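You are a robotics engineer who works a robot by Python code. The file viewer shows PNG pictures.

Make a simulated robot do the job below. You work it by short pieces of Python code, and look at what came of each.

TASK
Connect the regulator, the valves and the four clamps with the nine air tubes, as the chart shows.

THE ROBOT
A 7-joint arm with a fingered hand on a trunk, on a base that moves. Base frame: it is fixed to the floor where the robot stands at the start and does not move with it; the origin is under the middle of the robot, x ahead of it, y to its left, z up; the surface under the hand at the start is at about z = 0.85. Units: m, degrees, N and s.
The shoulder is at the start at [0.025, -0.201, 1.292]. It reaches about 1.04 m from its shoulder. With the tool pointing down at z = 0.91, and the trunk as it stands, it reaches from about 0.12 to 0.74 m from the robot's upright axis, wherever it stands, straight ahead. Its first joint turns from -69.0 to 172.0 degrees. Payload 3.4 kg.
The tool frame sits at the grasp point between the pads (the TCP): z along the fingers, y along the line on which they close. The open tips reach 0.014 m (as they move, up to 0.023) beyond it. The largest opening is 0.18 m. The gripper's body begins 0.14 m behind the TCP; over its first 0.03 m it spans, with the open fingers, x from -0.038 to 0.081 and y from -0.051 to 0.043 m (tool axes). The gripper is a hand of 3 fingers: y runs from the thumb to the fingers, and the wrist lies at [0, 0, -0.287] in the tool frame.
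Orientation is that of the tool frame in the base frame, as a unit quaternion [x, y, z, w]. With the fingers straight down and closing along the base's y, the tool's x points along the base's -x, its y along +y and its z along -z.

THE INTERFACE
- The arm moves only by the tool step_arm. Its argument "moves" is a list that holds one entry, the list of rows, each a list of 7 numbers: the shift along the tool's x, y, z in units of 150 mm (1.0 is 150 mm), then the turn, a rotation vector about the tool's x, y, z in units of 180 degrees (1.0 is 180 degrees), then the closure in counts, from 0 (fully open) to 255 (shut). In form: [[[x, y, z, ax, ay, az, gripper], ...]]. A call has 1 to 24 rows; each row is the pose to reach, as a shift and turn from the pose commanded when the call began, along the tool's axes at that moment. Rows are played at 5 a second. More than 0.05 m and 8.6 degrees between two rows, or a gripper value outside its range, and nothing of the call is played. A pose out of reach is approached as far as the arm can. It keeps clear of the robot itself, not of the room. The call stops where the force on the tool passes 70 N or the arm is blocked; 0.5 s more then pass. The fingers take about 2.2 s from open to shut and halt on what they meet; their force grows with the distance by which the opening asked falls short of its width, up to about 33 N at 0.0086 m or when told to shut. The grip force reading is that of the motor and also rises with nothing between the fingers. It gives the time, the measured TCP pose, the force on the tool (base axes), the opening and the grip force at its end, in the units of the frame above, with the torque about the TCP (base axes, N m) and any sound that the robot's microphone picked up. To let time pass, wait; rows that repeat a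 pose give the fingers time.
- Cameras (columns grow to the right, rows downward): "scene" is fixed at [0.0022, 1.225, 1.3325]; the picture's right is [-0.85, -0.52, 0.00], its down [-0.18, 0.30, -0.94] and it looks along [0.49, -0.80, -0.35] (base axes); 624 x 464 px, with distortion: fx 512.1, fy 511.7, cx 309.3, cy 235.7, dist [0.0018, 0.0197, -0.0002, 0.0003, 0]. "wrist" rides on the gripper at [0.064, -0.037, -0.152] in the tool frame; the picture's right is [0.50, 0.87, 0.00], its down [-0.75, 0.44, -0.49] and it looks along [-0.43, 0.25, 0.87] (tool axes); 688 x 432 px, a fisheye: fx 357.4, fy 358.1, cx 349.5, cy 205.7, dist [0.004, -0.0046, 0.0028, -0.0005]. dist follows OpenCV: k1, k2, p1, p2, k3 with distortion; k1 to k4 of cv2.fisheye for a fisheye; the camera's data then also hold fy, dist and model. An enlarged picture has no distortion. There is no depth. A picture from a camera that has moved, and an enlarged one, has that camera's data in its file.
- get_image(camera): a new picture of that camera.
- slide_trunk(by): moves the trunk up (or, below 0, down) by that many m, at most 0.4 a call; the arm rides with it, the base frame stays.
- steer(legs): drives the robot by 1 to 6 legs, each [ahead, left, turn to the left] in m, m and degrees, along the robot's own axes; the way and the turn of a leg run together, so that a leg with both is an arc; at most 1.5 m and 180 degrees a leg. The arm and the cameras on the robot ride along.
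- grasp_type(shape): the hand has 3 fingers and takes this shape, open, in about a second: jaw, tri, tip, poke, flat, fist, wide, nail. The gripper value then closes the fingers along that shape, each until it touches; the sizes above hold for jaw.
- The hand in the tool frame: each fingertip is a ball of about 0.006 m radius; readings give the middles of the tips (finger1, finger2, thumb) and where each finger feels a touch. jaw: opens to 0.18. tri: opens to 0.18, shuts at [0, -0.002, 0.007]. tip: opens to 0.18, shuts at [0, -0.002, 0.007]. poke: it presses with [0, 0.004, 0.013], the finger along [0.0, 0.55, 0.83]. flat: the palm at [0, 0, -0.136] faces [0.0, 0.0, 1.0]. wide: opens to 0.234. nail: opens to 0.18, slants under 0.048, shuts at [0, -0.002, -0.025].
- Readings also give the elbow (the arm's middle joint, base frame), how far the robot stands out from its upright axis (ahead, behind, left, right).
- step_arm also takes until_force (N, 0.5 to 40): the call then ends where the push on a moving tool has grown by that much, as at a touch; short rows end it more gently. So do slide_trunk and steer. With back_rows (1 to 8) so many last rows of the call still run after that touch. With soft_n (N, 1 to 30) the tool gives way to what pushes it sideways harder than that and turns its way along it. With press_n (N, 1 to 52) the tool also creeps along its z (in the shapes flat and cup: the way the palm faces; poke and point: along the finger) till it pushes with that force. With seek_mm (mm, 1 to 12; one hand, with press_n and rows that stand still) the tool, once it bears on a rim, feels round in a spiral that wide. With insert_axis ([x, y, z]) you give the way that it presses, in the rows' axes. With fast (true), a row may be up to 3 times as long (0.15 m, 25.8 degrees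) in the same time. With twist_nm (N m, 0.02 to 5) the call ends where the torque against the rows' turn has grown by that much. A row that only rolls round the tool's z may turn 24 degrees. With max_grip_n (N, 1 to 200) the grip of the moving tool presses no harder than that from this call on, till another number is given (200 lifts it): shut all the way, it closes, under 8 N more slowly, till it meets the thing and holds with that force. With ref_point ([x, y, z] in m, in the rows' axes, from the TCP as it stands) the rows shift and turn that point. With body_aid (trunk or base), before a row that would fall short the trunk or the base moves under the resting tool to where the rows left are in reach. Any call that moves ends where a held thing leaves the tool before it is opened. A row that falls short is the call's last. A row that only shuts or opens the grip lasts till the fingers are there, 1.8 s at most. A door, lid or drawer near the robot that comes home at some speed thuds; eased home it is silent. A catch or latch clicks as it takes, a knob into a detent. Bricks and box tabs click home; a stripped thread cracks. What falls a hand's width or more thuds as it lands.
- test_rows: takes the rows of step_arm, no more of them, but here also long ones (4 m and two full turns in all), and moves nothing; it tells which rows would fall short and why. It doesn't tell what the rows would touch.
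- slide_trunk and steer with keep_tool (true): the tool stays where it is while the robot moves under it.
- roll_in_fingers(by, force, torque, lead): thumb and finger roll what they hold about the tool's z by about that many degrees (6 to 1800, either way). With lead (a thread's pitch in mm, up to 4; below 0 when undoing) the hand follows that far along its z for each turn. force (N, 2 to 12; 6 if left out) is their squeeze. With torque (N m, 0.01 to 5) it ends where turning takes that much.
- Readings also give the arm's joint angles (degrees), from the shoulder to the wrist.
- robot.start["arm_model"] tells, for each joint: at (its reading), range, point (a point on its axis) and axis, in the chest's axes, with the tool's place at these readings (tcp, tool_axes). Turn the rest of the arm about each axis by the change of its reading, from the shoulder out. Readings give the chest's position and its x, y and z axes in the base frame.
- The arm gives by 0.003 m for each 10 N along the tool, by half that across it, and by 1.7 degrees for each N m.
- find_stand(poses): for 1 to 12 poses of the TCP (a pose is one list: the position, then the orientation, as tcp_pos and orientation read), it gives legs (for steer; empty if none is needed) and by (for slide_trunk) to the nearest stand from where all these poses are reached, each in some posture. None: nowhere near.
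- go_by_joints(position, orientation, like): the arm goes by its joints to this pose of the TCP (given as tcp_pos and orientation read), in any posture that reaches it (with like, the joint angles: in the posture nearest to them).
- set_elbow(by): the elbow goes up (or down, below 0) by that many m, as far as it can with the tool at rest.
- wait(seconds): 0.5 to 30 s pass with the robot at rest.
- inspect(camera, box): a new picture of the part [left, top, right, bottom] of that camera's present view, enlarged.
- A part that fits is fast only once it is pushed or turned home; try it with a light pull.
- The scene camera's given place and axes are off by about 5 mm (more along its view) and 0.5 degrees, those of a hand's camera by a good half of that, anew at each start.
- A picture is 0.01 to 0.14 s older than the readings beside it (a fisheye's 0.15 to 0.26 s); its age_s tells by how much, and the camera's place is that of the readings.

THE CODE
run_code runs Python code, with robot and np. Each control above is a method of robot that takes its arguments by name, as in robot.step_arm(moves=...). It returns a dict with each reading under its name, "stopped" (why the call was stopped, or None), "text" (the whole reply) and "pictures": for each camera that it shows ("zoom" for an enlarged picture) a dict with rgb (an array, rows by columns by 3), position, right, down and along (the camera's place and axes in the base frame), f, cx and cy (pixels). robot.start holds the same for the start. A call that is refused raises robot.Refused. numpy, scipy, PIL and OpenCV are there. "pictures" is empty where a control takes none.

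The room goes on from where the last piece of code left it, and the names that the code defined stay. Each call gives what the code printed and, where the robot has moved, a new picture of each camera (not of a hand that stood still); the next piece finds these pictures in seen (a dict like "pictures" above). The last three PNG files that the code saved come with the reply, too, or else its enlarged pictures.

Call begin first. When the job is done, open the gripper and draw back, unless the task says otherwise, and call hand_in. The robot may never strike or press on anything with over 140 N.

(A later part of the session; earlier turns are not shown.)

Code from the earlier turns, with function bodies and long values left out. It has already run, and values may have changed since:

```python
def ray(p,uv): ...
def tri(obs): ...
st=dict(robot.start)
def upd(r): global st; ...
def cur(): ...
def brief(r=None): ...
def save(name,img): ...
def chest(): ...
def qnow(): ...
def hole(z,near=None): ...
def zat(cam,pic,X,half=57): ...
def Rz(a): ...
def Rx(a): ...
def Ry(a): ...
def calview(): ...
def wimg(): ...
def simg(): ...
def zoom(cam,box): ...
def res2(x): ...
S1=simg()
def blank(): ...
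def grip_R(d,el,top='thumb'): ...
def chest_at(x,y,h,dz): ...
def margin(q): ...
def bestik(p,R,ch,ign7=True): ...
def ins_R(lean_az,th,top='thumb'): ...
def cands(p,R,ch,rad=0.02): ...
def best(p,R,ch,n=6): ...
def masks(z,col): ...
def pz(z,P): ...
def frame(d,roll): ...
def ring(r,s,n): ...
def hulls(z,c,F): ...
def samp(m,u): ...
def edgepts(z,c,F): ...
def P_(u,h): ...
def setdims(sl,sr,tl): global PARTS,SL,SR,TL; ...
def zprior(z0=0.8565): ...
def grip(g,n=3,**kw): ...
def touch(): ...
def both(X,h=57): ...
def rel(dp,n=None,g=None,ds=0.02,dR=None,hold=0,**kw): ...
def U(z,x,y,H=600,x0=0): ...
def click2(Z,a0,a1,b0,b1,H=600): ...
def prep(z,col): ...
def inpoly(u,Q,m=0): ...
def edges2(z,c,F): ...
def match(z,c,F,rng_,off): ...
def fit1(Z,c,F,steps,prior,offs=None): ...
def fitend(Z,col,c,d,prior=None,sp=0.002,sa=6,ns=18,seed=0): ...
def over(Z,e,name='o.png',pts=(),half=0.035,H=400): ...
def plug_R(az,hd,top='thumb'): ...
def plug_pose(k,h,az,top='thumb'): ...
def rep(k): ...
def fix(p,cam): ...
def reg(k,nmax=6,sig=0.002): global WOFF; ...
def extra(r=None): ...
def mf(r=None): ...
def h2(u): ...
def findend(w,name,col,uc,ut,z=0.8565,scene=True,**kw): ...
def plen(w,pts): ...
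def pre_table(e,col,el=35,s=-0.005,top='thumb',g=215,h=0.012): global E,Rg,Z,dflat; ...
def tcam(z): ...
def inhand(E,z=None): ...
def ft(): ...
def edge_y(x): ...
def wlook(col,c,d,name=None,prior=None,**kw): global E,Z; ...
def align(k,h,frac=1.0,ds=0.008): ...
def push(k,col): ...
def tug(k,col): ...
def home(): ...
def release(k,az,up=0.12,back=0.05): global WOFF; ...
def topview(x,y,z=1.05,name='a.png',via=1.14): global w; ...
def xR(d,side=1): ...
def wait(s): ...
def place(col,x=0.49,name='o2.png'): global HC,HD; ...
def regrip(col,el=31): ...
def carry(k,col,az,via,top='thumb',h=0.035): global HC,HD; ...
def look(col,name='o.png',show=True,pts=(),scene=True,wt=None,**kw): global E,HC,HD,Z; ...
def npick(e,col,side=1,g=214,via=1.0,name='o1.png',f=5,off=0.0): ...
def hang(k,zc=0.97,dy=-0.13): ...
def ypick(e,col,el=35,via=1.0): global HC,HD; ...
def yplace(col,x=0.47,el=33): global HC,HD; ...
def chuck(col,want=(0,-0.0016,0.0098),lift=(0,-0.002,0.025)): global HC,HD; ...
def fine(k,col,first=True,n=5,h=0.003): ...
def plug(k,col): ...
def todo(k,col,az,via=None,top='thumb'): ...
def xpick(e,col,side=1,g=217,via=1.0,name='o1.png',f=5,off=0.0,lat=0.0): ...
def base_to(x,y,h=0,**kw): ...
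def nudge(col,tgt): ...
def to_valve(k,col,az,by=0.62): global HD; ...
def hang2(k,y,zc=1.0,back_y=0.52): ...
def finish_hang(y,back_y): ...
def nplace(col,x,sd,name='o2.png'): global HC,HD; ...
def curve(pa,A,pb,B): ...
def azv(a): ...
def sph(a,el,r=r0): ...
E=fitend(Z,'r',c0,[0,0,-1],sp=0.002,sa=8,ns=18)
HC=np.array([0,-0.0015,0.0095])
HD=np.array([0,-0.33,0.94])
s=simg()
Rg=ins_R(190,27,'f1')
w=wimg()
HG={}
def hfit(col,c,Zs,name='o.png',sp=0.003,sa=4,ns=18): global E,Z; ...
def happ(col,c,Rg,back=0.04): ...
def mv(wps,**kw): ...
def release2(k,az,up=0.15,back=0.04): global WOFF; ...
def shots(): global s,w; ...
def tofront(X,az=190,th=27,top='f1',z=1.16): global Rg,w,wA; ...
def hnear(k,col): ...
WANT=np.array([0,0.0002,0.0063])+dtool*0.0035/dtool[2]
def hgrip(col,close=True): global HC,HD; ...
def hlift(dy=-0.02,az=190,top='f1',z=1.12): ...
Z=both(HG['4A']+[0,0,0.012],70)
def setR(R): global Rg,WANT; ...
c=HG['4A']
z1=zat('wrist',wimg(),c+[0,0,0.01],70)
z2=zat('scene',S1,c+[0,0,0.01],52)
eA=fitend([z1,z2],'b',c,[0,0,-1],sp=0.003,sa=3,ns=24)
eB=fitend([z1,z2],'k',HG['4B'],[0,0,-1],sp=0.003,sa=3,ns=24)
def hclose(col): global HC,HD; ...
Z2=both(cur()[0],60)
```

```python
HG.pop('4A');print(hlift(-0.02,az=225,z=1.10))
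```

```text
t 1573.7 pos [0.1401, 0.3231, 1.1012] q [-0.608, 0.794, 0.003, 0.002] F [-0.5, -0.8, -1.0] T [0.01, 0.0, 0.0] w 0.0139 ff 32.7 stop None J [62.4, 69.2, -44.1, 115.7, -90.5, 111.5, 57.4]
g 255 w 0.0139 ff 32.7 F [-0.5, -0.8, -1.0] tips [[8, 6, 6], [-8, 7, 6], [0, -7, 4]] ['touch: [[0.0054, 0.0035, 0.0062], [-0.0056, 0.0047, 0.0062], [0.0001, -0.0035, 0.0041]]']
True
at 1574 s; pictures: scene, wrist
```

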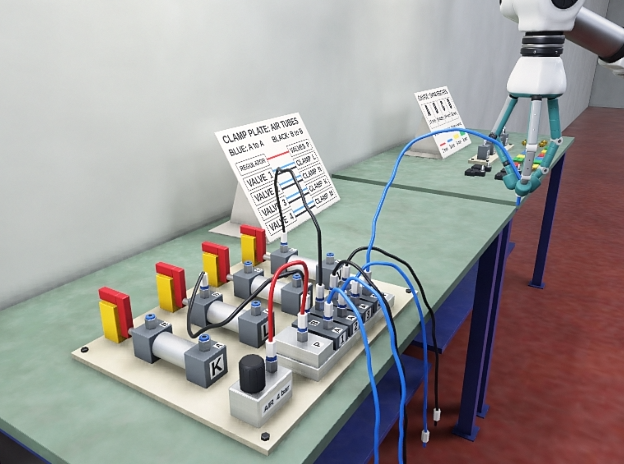

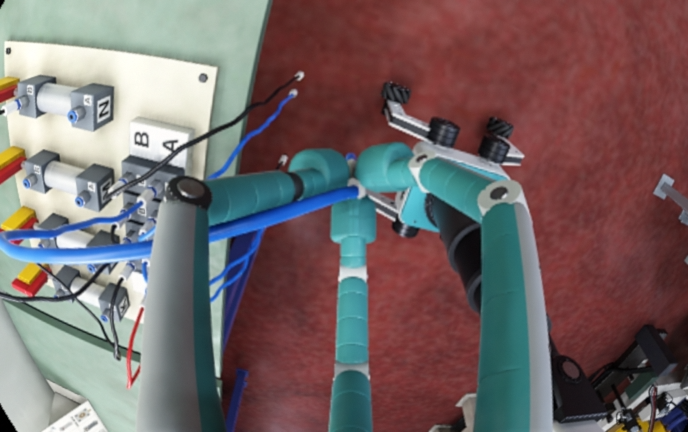

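```python
base_to(-0.15,0.68);print(cur()[0])
R1=ins_R(240,-18,'f1');print(mv([([0.25,0.35,1.04],R1)]));wait(1);brief()
s1=zat('scene',S1,cur()[0]+[0,0,0.05],70);w1=wimg()
print(mv([([0.25,0.33,1.08],ins_R(240,10,'f1'))]));wait(1)
s2=zat('scene',S1,cur()[0]+[0,0,0.05],70);w2=wimg()
save('a.png',np.hstack([s1['rgb'],s2['rgb']]));save('b.png',np.hstack([w1['rgb'],w2['rgb']]))
```

```text
base [-0.152, 0.6782, 0.2] None
[0.2451 0.3655 1.1023]
True
t 1579.5 pos [0.2481, 0.3544, 1.0403] q [-0.698, 0.699, -0.04, -0.151] F [-0.5, -0.7, 0.3] T [-0.01, -0.02, -0.02] w 0.0139 ff 33.2 stop None J [75.9, 60.9, -71.3, 110.4, -98.9, 115.6, 46.9]
True
at 1583 s; pictures: scene, wrist, a.png, b.png
```

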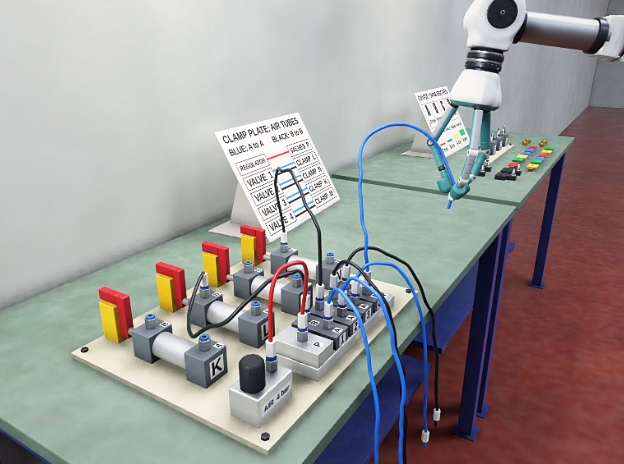

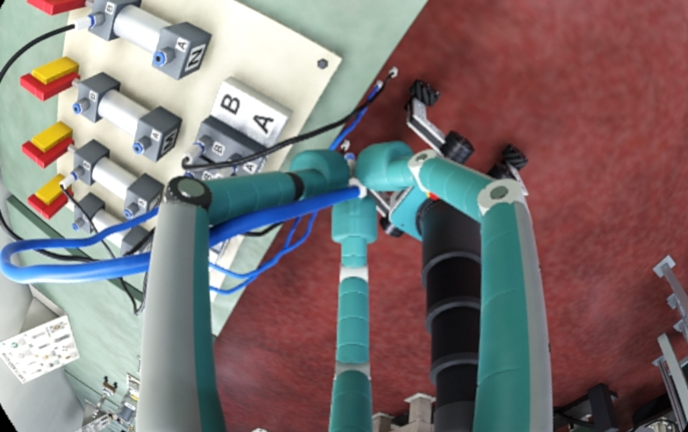

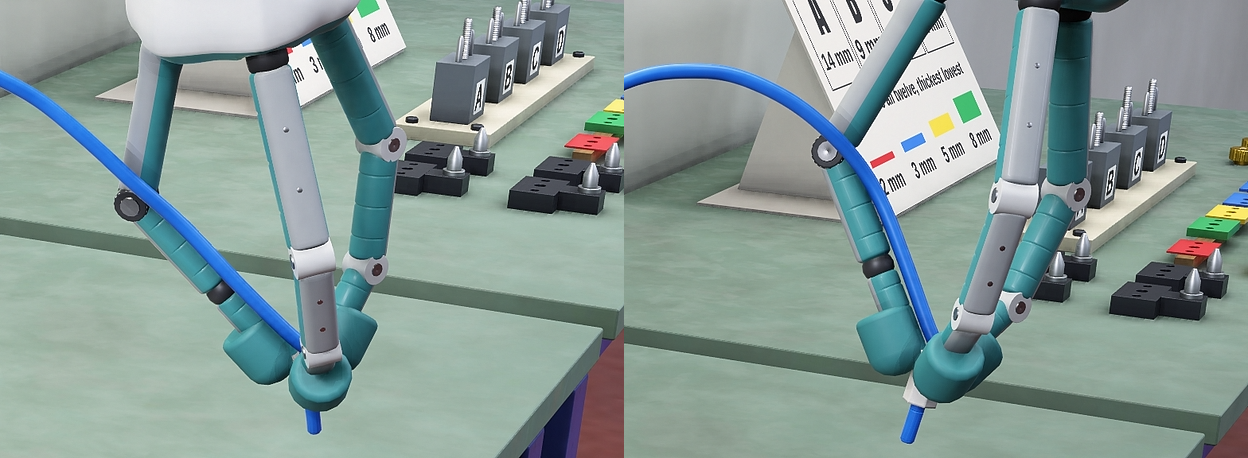

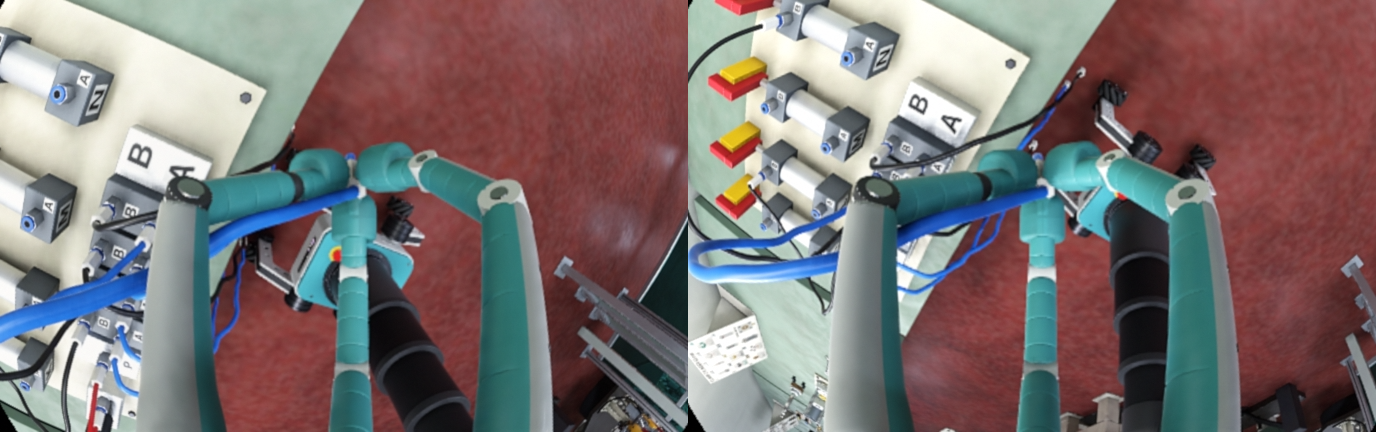

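```python
print(mv([([0.32,0.25,1.08],ins_R(270,0,'f1'))]));base_to(-0.08,0.74)
HD=np.array([0.05,-0.05,0.997]);HC=np.array([0.0003,0.0012,0.0105])
print(mv([([0.44,0.32,1.06],ins_R(320,0,'f1')),([0.45,0.39,1.03],ins_R(5,0,'f1')),([0.44,0.44,1.015],ins_R(30,0,'f1'))]));brief()
```

```text
True
base [-0.0763, 0.7415, 0.2] None
True
t 1592.1 pos [0.4401, 0.4385, 1.0151] q [0.867, 0.499, 0.0, -0.003] F [0.3, 0.9, 0.1] T [0.0, 0.04, 0.0] w 0.0001 ff 14.9 stop None J [74.5, 59.9, -69.9, 94.3, -97.6, 96.7, -117.1]
at 1592 s; pictures: scene, wrist
```

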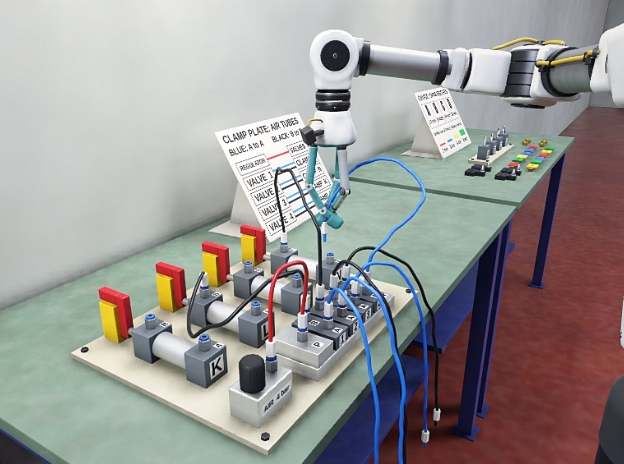

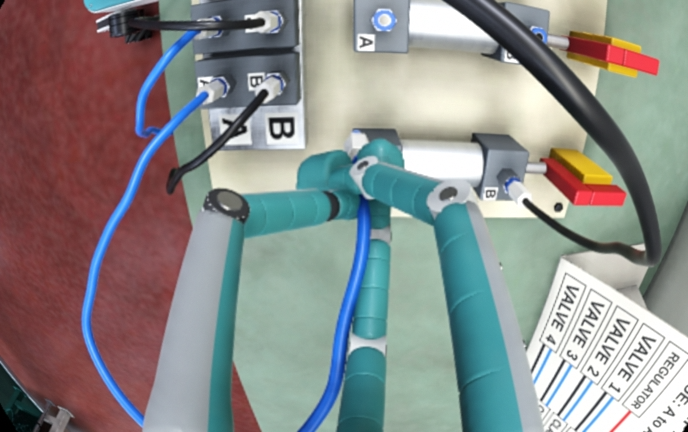

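```python
ft();Z2=both(cur()[0]+[0,0,-0.01],60);over(Z2,None,'o2.png',H=500)
```

```text
g 255 w 0.0001 ff 14.9 F [0.3, 0.9, 0.1] tips [[-9, -18, -1], [24, 2, -4], [0, 14, 1]] []
at 1593 s; pictures: o2.png
```

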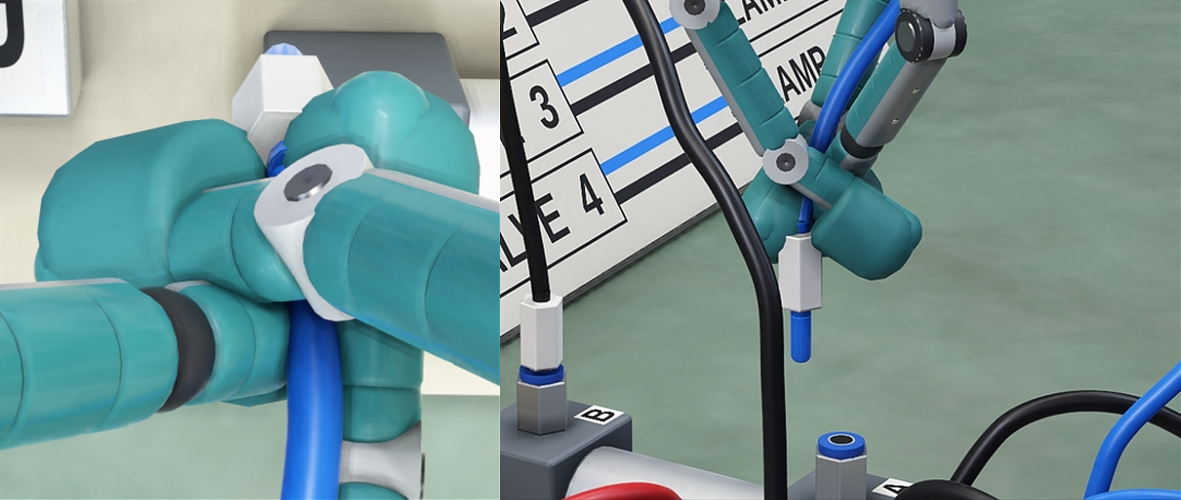

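```python
grip(255,1,max_grip_n=8)
print(mv([([0.45,0.39,1.04],ins_R(5,0,'f1')),([0.44,0.32,1.07],ins_R(320,0,'f1')),([0.38,0.27,1.08],ins_R(270,0,'f1'))]))
base_to(-0.26,0.62);print(cur()[0])
print(mv([([0.14,0.27,1.05],ins_R(225,0,'f1')),([0.14,0.29,0.92],ins_R(210,10,'f1'))]))
upd(robot.slide_trunk(by=1.165-st['chest position'][2]))
print(mv([([0.17,0.30,0.70],ins_R(205,25,'f1')),([0.20,0.30,0.655],ins_R(205,27,'f1'))]));brief();ft()
```

```text
True
base [-0.258, 0.618, 0.5] None
[0.1959 0.1486 1.0794]
True
True
t 1609.2 pos [0.2017, 0.2997, 0.6555] q [-0.449, 0.863, -0.011, 0.231] F [-0.1, -1.6, 0.2] T [0.02, 0.02, 0.01] w 0.0001 ff 3.6 stop None J [25.9, 79.1, -52.5, 111.5, -119.6, 39.0, 72.5]
g 255 w 0.0001 ff 3.6 F [-0.1, -1.6, 0.2] tips [[-7, -17, 2], [22, 2, -1], [0, 13, 2]] []
at 1609 s; pictures: scene, wrist
```

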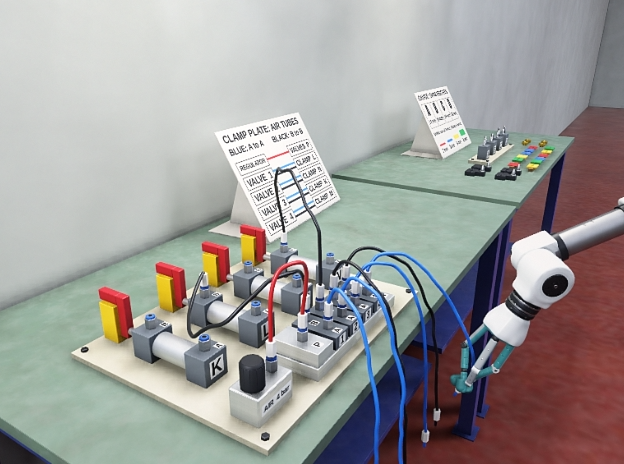

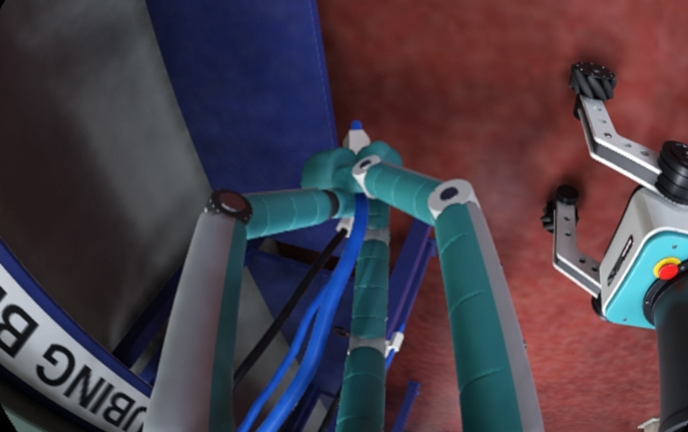

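```python
grip(200,7,max_grip_n=15);ft();wait(1);setR(ins_R(205,27,'f1'));rel([-0.05,-0.02,0.02],ds=0.012,g=205);wait(4);shots()
```

```text
g 200 w 0.0396 ff 0.0 F [0.07, 0.11, -0.17] tips [[23, 13, 8], [-22, 13, 8], [0, -26, 7]] []
at 1618 s; pictures: scene, wrist, a.png, b.png
```

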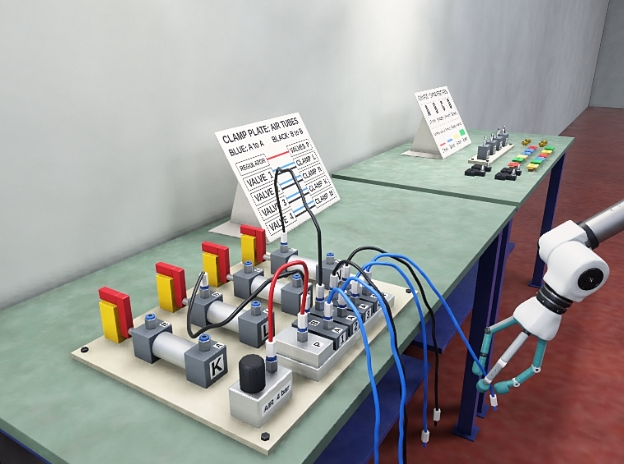

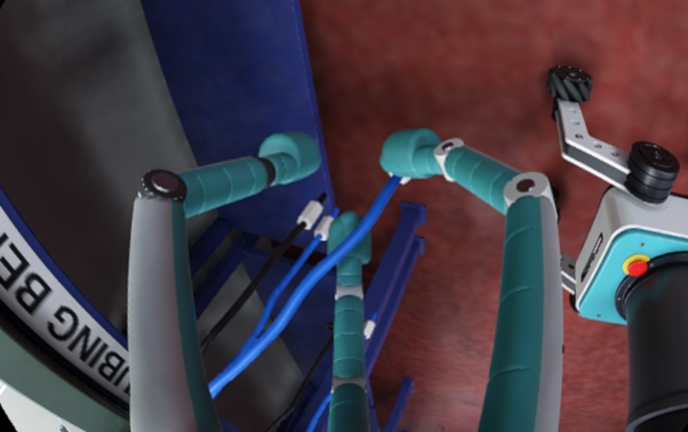

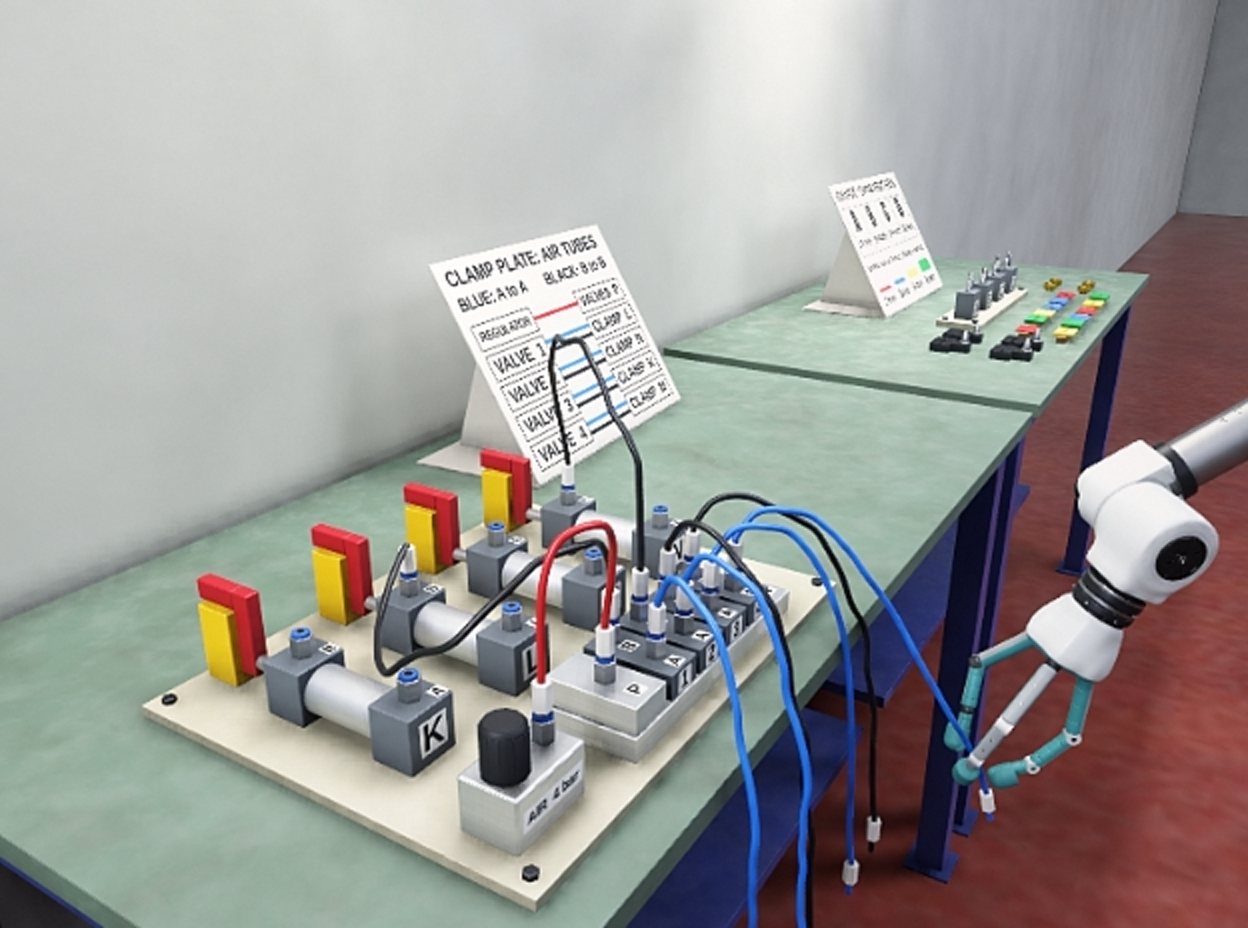

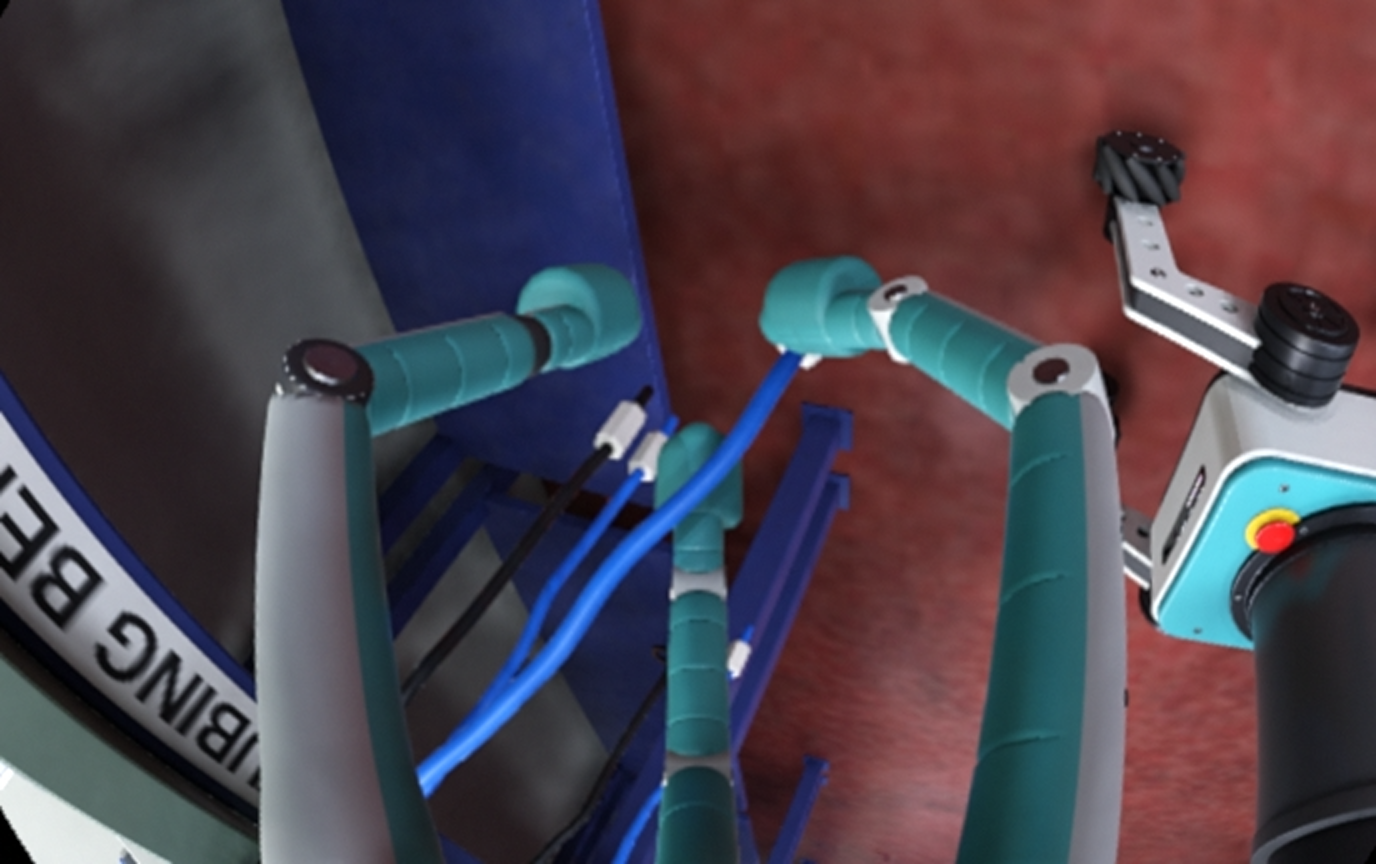

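```python
setR(ins_R(205,27,'f1')*Rz(-15))
print(mv([([0.205,0.345,0.675],Rg)],ds=0.012));grip(180,3);wait(1);rel([-0.045,-0.02,0.01],ds=0.01);grip(205,2);wait(4);shots()
```

```text
True
at 1630 s; pictures: scene, wrist, a.png, b.png
```

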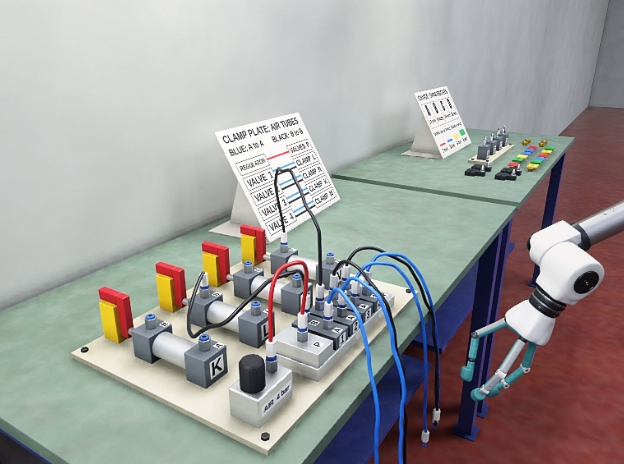

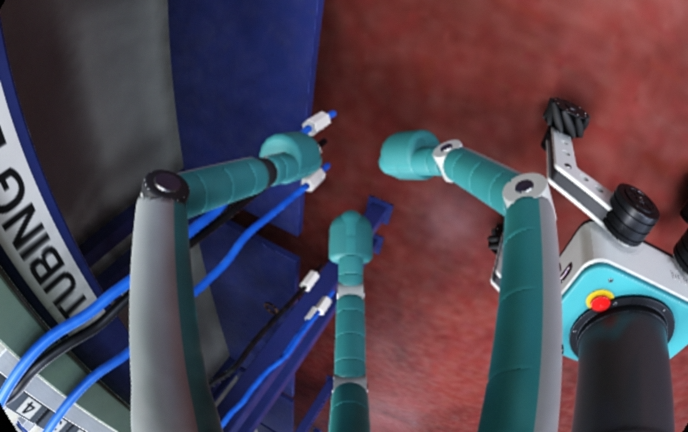

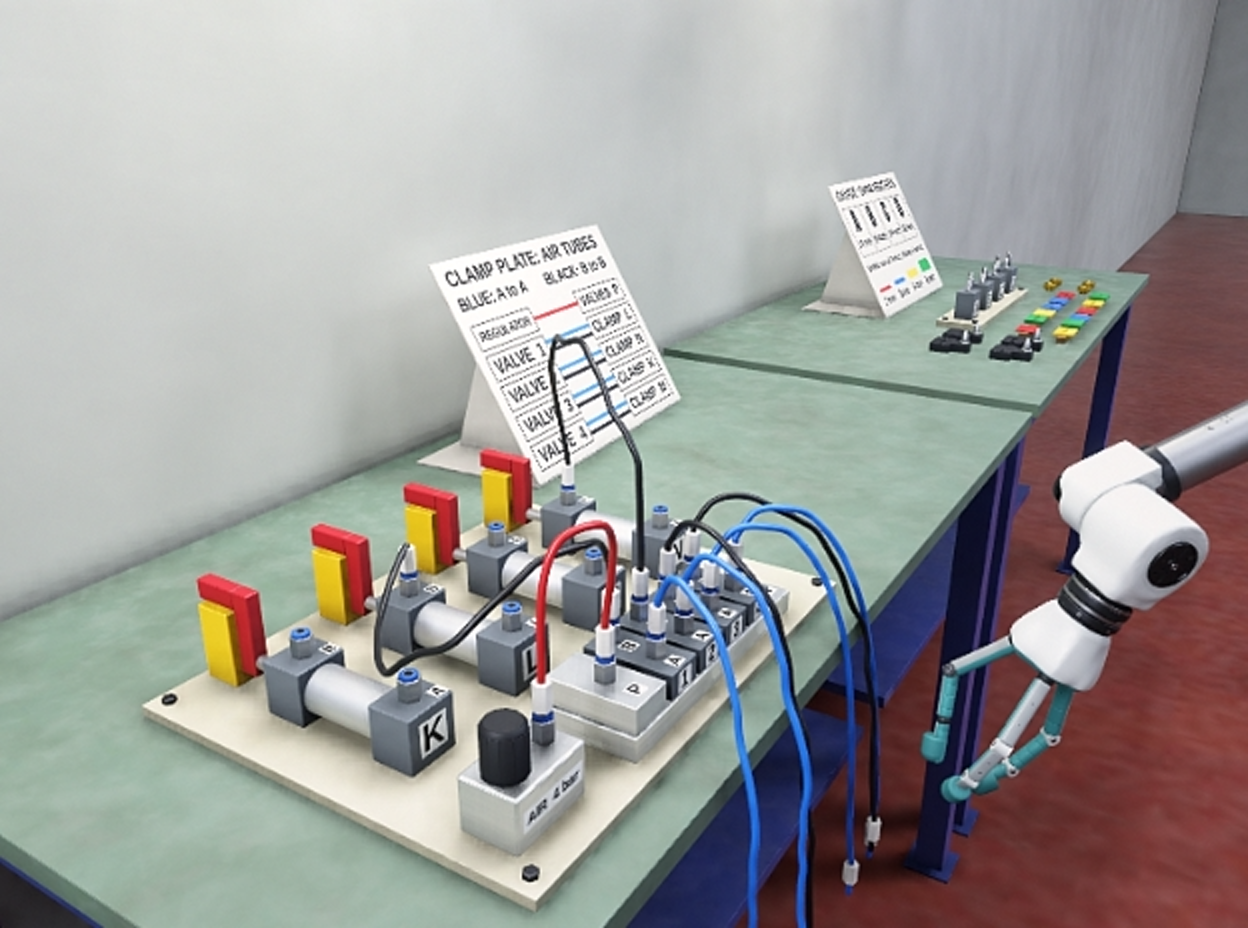

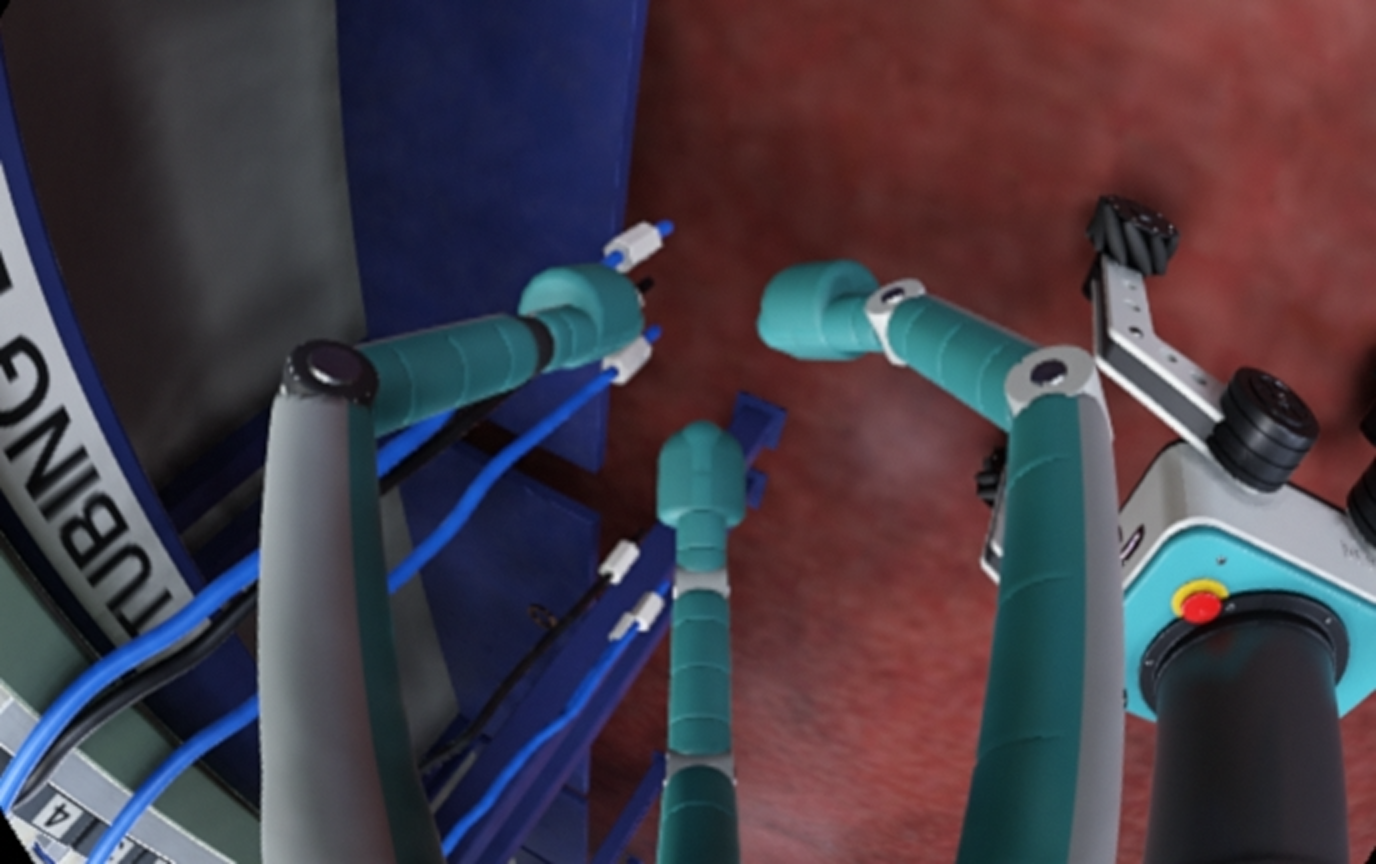

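```python
def setR(R,zc=0.009):
    global Rg,WANT
    Rg=R;d=R.inv().apply([0,0,-1.]);WANT=np.array([0,0.0002,0.0063])+d*(zc-0.0063)/d[2]
c,r_=tri([(s,h2((874,836))),(w,h2((636,246)))]);print(c,r_)
setR(ins_R(208,25,'f1')*Rz(-22));HG['4A']=c
print(mv([(c-Rg.apply(WANT+[0,0,0.075])+[-0.008,0,0],Rg)],ds=0.015));wait(1)
z1=zat('wrist',wimg(),c+[0,0,0.01],70);z2=zat('scene',S1,c+[0,0,0.01],52)
eA=fitend([z1],'b',c,[0,0,-1],sp=0.003,sa=3,ns=24);over([z1,z2],eA,'o1.png',half=0.05)
eB=fitend([z1,z2],'k',HG['4B'],[0,0,-1],sp=0.003,sa=3,ns=24);over([z1,z2],eB,'o2.png',half=0.05)
print(eA['c'],eA['n'],eB['c'],eB['n'],eB['c']-eA['c'])
```

```text
[0.2309 0.3509 0.5927] [np.float64(0.0009304839834786627), np.float64(0.000930483983478551)]
True
[0.2305 0.3482 0.5963] [145] [0.2265 0.3674 0.6143] [75, 111] [-0.004   0.0192  0.018 ]
at 1632 s; pictures: scene, wrist, o1.png, o2.png
```

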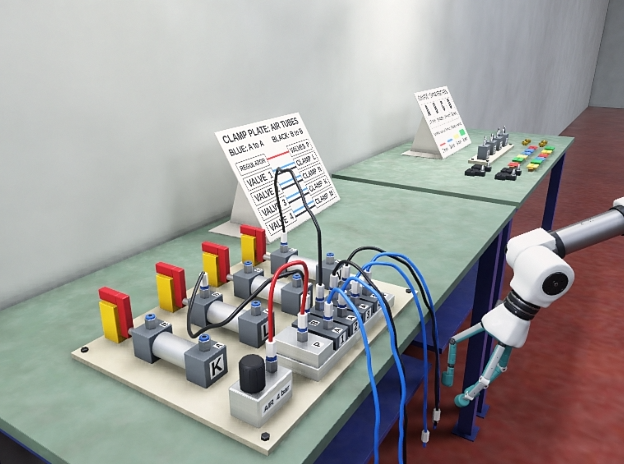

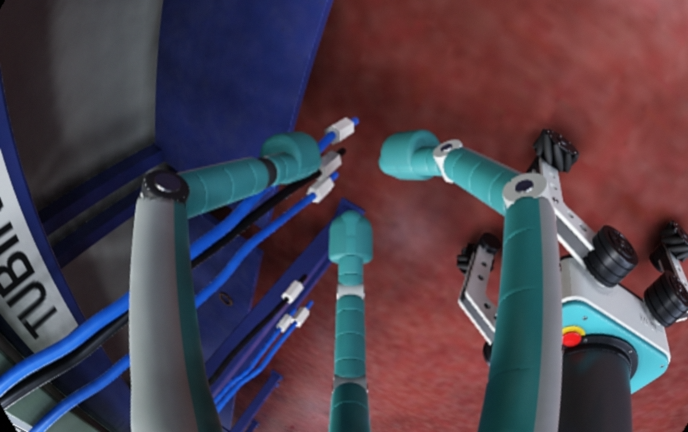

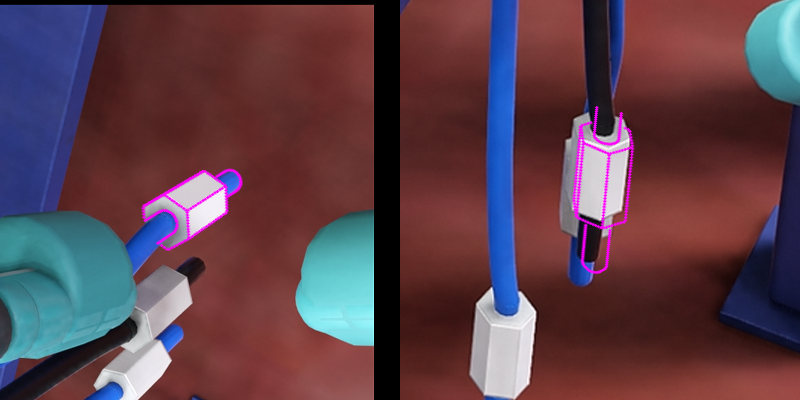

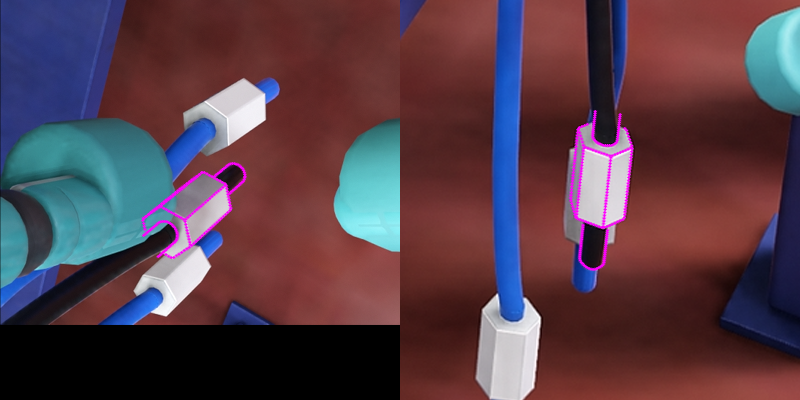

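```python
def hpos(col,bias=0.0028):
    global Z,E
    p,R=tcam(Z[0]);c0=E['c']+bias*ray(Z[0],pz(Z[0],E['c']));dp=c0-R.apply(WANT)-p
    rel(dp-R.apply([0,0,0.02]),ds=0.005);rel(R.apply([0,0,0.02]),ds=0.005,hold=3)
    for it in range(4):
        z=zat('wrist',wimg(),c0);r_=ray(z,pz(z,c0));cc=c0.copy()
        e=fitend([z],col,c0-0.002*r_,[0,0,-1],prior=lambda c_,d:np.r_[d[:2]*0.003,((c_-cc)@r_+0.002)*0.5],sp=0.002,sa=3,ns=15);p,R=tcam(z)
        r2=ray(z,pz(z,e['c']));c1=e['c']+r2*((c0-e['c'])@r2);c=R.inv().apply(c1-p);off=np.linalg.norm(c-WANT)
        over([z],e,'o1.png');print('near',c,e['n'],'shift',np.round((c1-c0)*1000,1));Z=[z];E=e
        if off>0.012 or e['n'][0]<60: return False
        if off<0.001 or it==3: break
        rel(R.apply(c-WANT),ds=0.004,hold=4);c0=c1
    return off<0.002
setR(Rg,0.0092)
HG['4A']=eA['c'].copy();happ('b',HG['4A'],Rg);print(hpos('b'))
Z2=both(HG['4A']+[0,0,0.008],60);over(Z2,None,'o2.png',H=500)
```

```text
in hand c [-0.0005 -0.0089  0.083 ] d [0.2172 0.3599 0.9074] theta 24.9 n [146]
[0.2305 0.3482 0.5963] [-0.0195  0.0436 -0.9989] [0. 0.]
in hand c [0.0013 0.0018 0.0492] d [0.217  0.3609 0.907 ] theta 24.9 n [131, 144]
[0.2314 0.3488 0.5956] [-0.0186  0.0418 -0.999 ] [-0.6 -0.1  0.6  0.1]
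near [0.0011 0.0006 0.0092] [137] shift [ 0.1 -0.3 -0.2]
True
at 1636 s; pictures: scene, wrist, o.png, o1.png, o2.png
```

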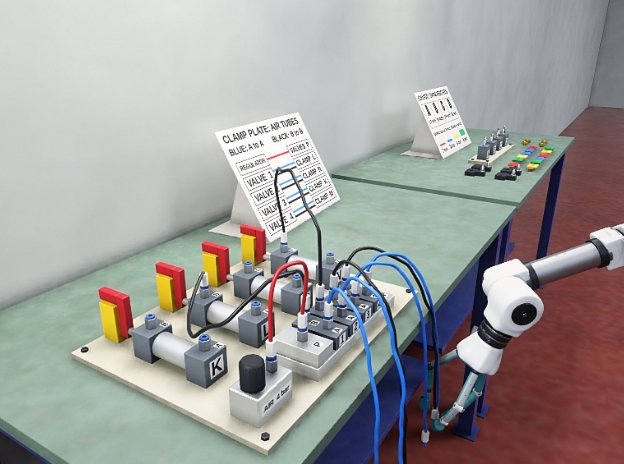

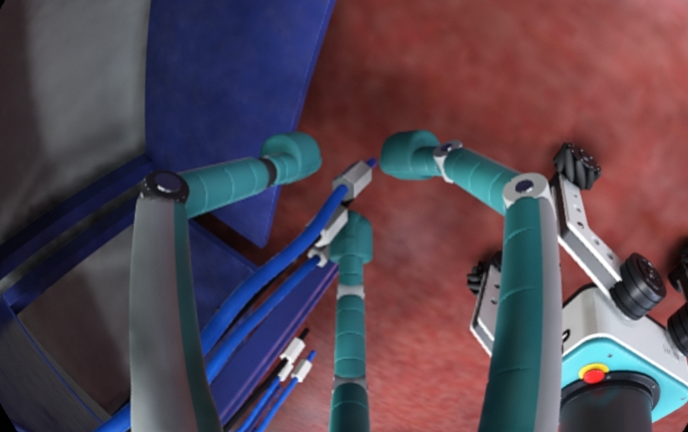

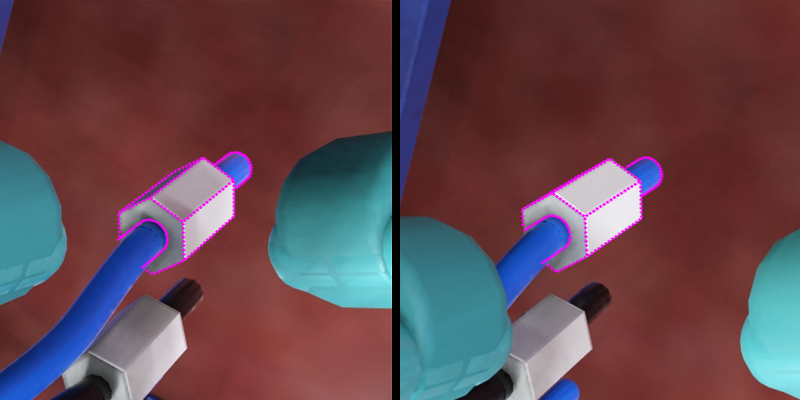

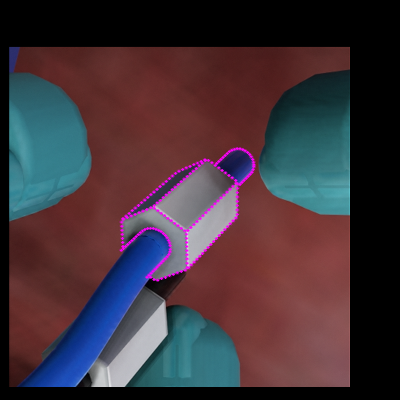

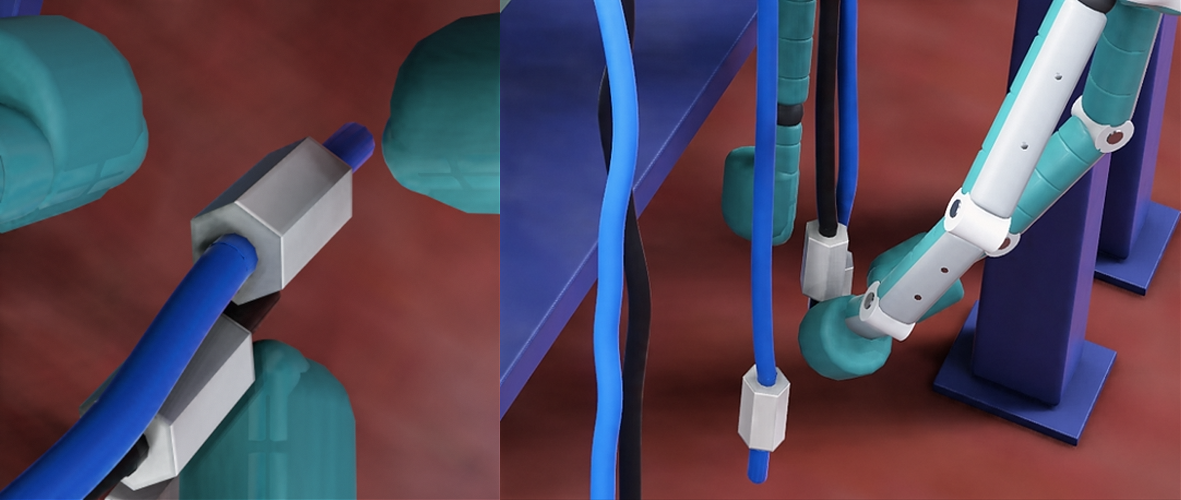

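```python
p,R=tcam(Z[0]);c0=p+R.apply(WANT);R1=Rz(12)*R*Rz(-8);setR(R1,0.0092)
rel(c0-R1.apply(WANT)-p,dR=R1*R.inv(),hold=2);grip(225,3);wait(1.0)
Z2=both(c0+[0,0,0.008],60);over(Z2,None,'o2.png',H=500,pts=[c0]);brief()
```

```text
t 1639.8 pos [0.2285, 0.3486, 0.6028] q [0.746, -0.629, 0.04, -0.213] F [-0.3, 0.2, 0.9] T [0.0, 0.0, 0.0] w 0.0217 ff 0.2 stop None J [31.7, 67.5, -57.7, 100.2, -113.1, 41.8, 19.4]
at 1640 s; pictures: scene, wrist, o2.png
```

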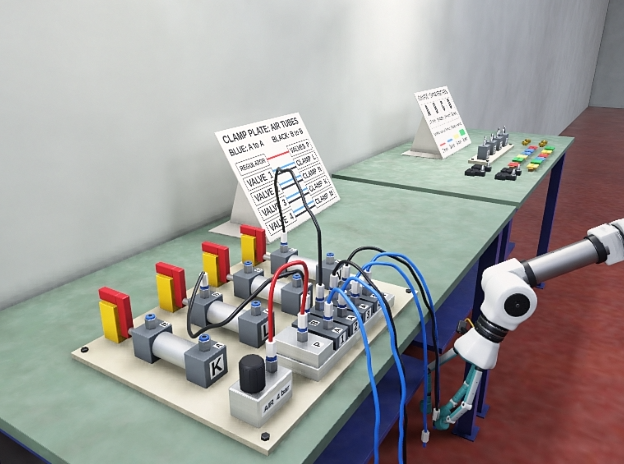

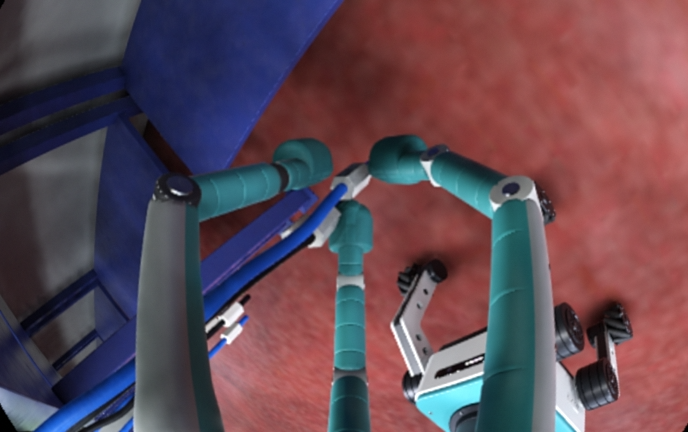

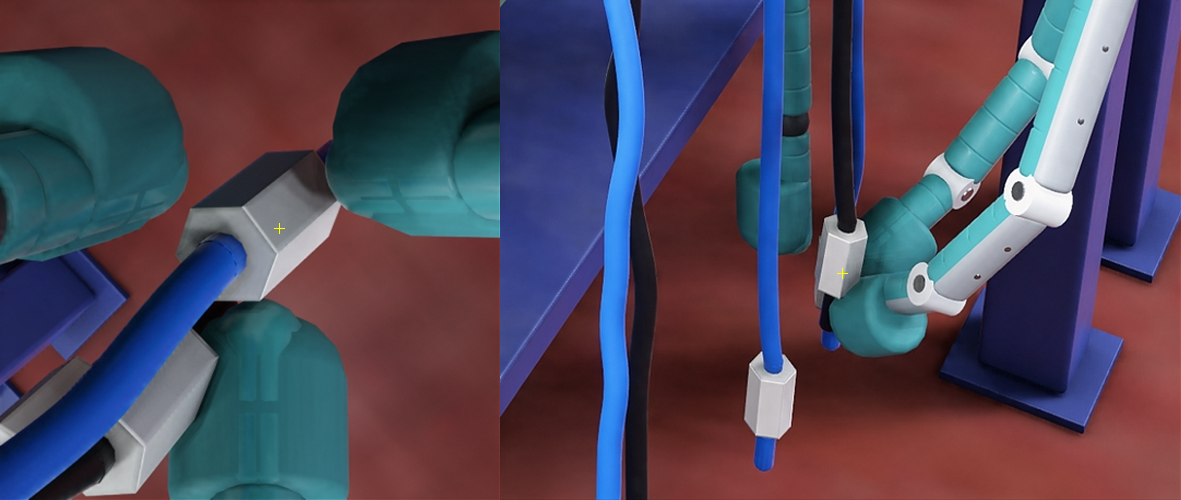

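```python
def pin():
    t=np.array(st['fingertips'])*1000;return round(float(0.866*t[0,1]-0.5*t[0,0]-0.866*t[1,1]-0.5*t[1,0]),1),round(float(np.linalg.norm(t[:,:2],axis=1).sum()),1)
def hclose(col,out=(-0.02,-0.008,0.012),scene=False):
    global HC,HD
    grip(232,4,max_grip_n=15);grip(250,3);ft()
    if 'touch' not in st['text'] or np.linalg.norm(np.mean(st['fingertips'],0)[:2]-[0,0.001])>0.0022: print('off centre');return False
    grip(255,3,max_grip_n=24)
    rel(out,ds=0.006,hold=4);ft();print('pin',pin())
    HC=np.array([0,0.0018,0.0095]);HD=np.array([0.08,-0.10,0.99]);look(col,sa=9,ns=36,scene=scene)
    t=np.array(st['fingertips']);return 'touch' in st['text'] and t[:2,1].mean()-t[2,1]>0.010
print(hclose('b',(-0.02,-0.015,0.012),True))
```

```text
g 250 w 0.0149 ff 14.8 F [-0.05, -0.09, 0.09] tips [[8, 5, 6], [-8, 5, 6], [0, -10, 4]] ['touch: [[0.0054, 0.0029, 0.0056], [-0.0052, 0.0034, 0.0062], [-0.0007, -0.0054, 0.0041]]']
g 255 w 0.0152 ff 24.3 F [-0.09, 0.12, -0.02] tips [[8, 5, 4], [-8, 5, 5], [0, -9, 5]] ['touch: [[0.0053, 0.0034, 0.0059], [-0.0047, 0.0037, 0.0053], [0.0001, -0.006, 0.0035]]']
pin (0.5, 28.0)
in hand c [0.0004 0.0004 0.0098] d [0.105  0.1515 0.9829] theta 10.6 n [39, 91]
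True
at 1646 s; pictures: scene, wrist, o.png
```

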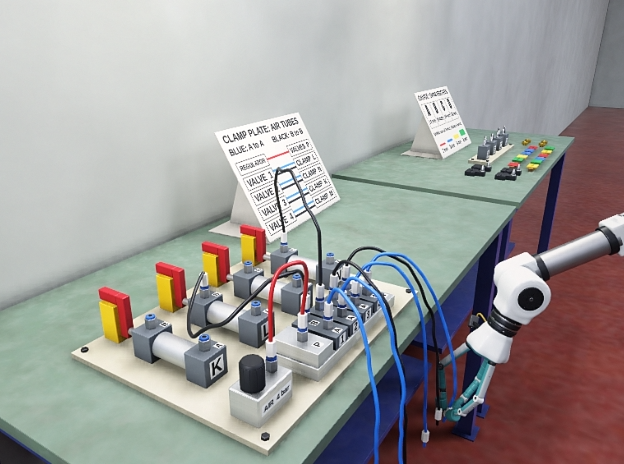

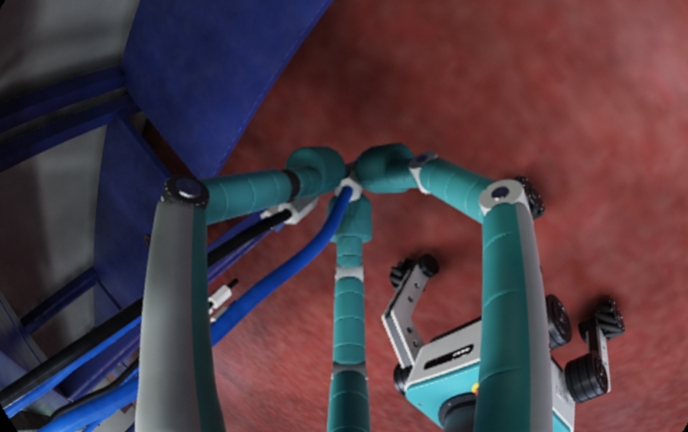

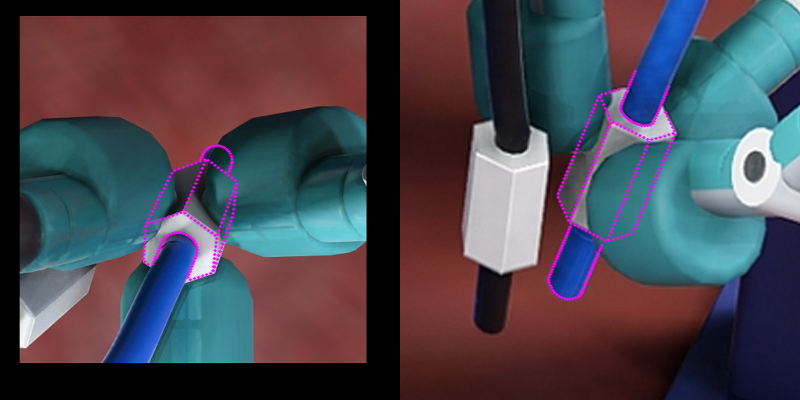

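```python
def held():
    t=np.array(st['fingertips']);ok='touch' in st['text'] and t[:2,1].mean()-t[2,1]>0.0095;print('pin',pin(),ok);return ok
HG.pop('4A')
ok=hlift(-0.02,az=240,z=1.08) and held()
if ok:
    base_to(-0.15,0.66);ok=held() and mv([([0.32,0.26,1.07],ins_R(285,0,'f1'))]) and held()
if ok:
    base_to(-0.08,0.73);ok=held() and mv([([0.44,0.33,1.06],ins_R(335,0,'f1'))]) and held() and mv([([0.45,0.40,1.03],ins_R(15,0,'f1'))]) and held()
if ok: look('b',sa=7,ns=24)
brief()
```

```text
t 1652.5 pos [0.1406, 0.314, 1.0803] q [-0.707, 0.707, -0.002, 0.0] F [-0.2, 0.0, -0.2] T [-0.01, 0.01, 0.04] w 0.0153 ff 23.7 stop None J [58.0, 67.9, -42.1, 115.9, -93.9, 110.6, 42.3]
g 255 w 0.0153 ff 23.7 F [-0.2, 0.0, -0.2] tips [[8, 5, 5], [-8, 4, 5], [0, -10, 6]] ['touch: [[0.0055, 0.0031, 0.0045], [-0.0042, 0.0032, 0.0045], [0.0, -0.0077, 0.0049]]']
pin (1.0, 28.0) True
base [-0.1557, 0.6529, -0.3] None
pin (1.0, 28.0) True
pin (1.2, 28.0) True
base [-0.0813, 0.7352, -0.5] None
pin (1.3, 27.0) True
pin (1.3, 25.8) True
pin (1.3, 25.8) True
in hand c [ 0.0008 -0.0003  0.0086] d [0.0736 0.1136 0.9908] theta 7.8 n [45, 35]
t 1666.2 pos [0.4488, 0.4016, 1.0293] q [0.924, 0.383, 0.0, 0.0] F [-0.3, -0.5, 0.0] T [0.0, 0.02, 0.0] w 0.0151 ff 23.7 stop None J [65.9, 58.3, -54.2, 91.6, -103.0, 104.4, -107.7]
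at 1666 s; pictures: scene, wrist, o.png
```

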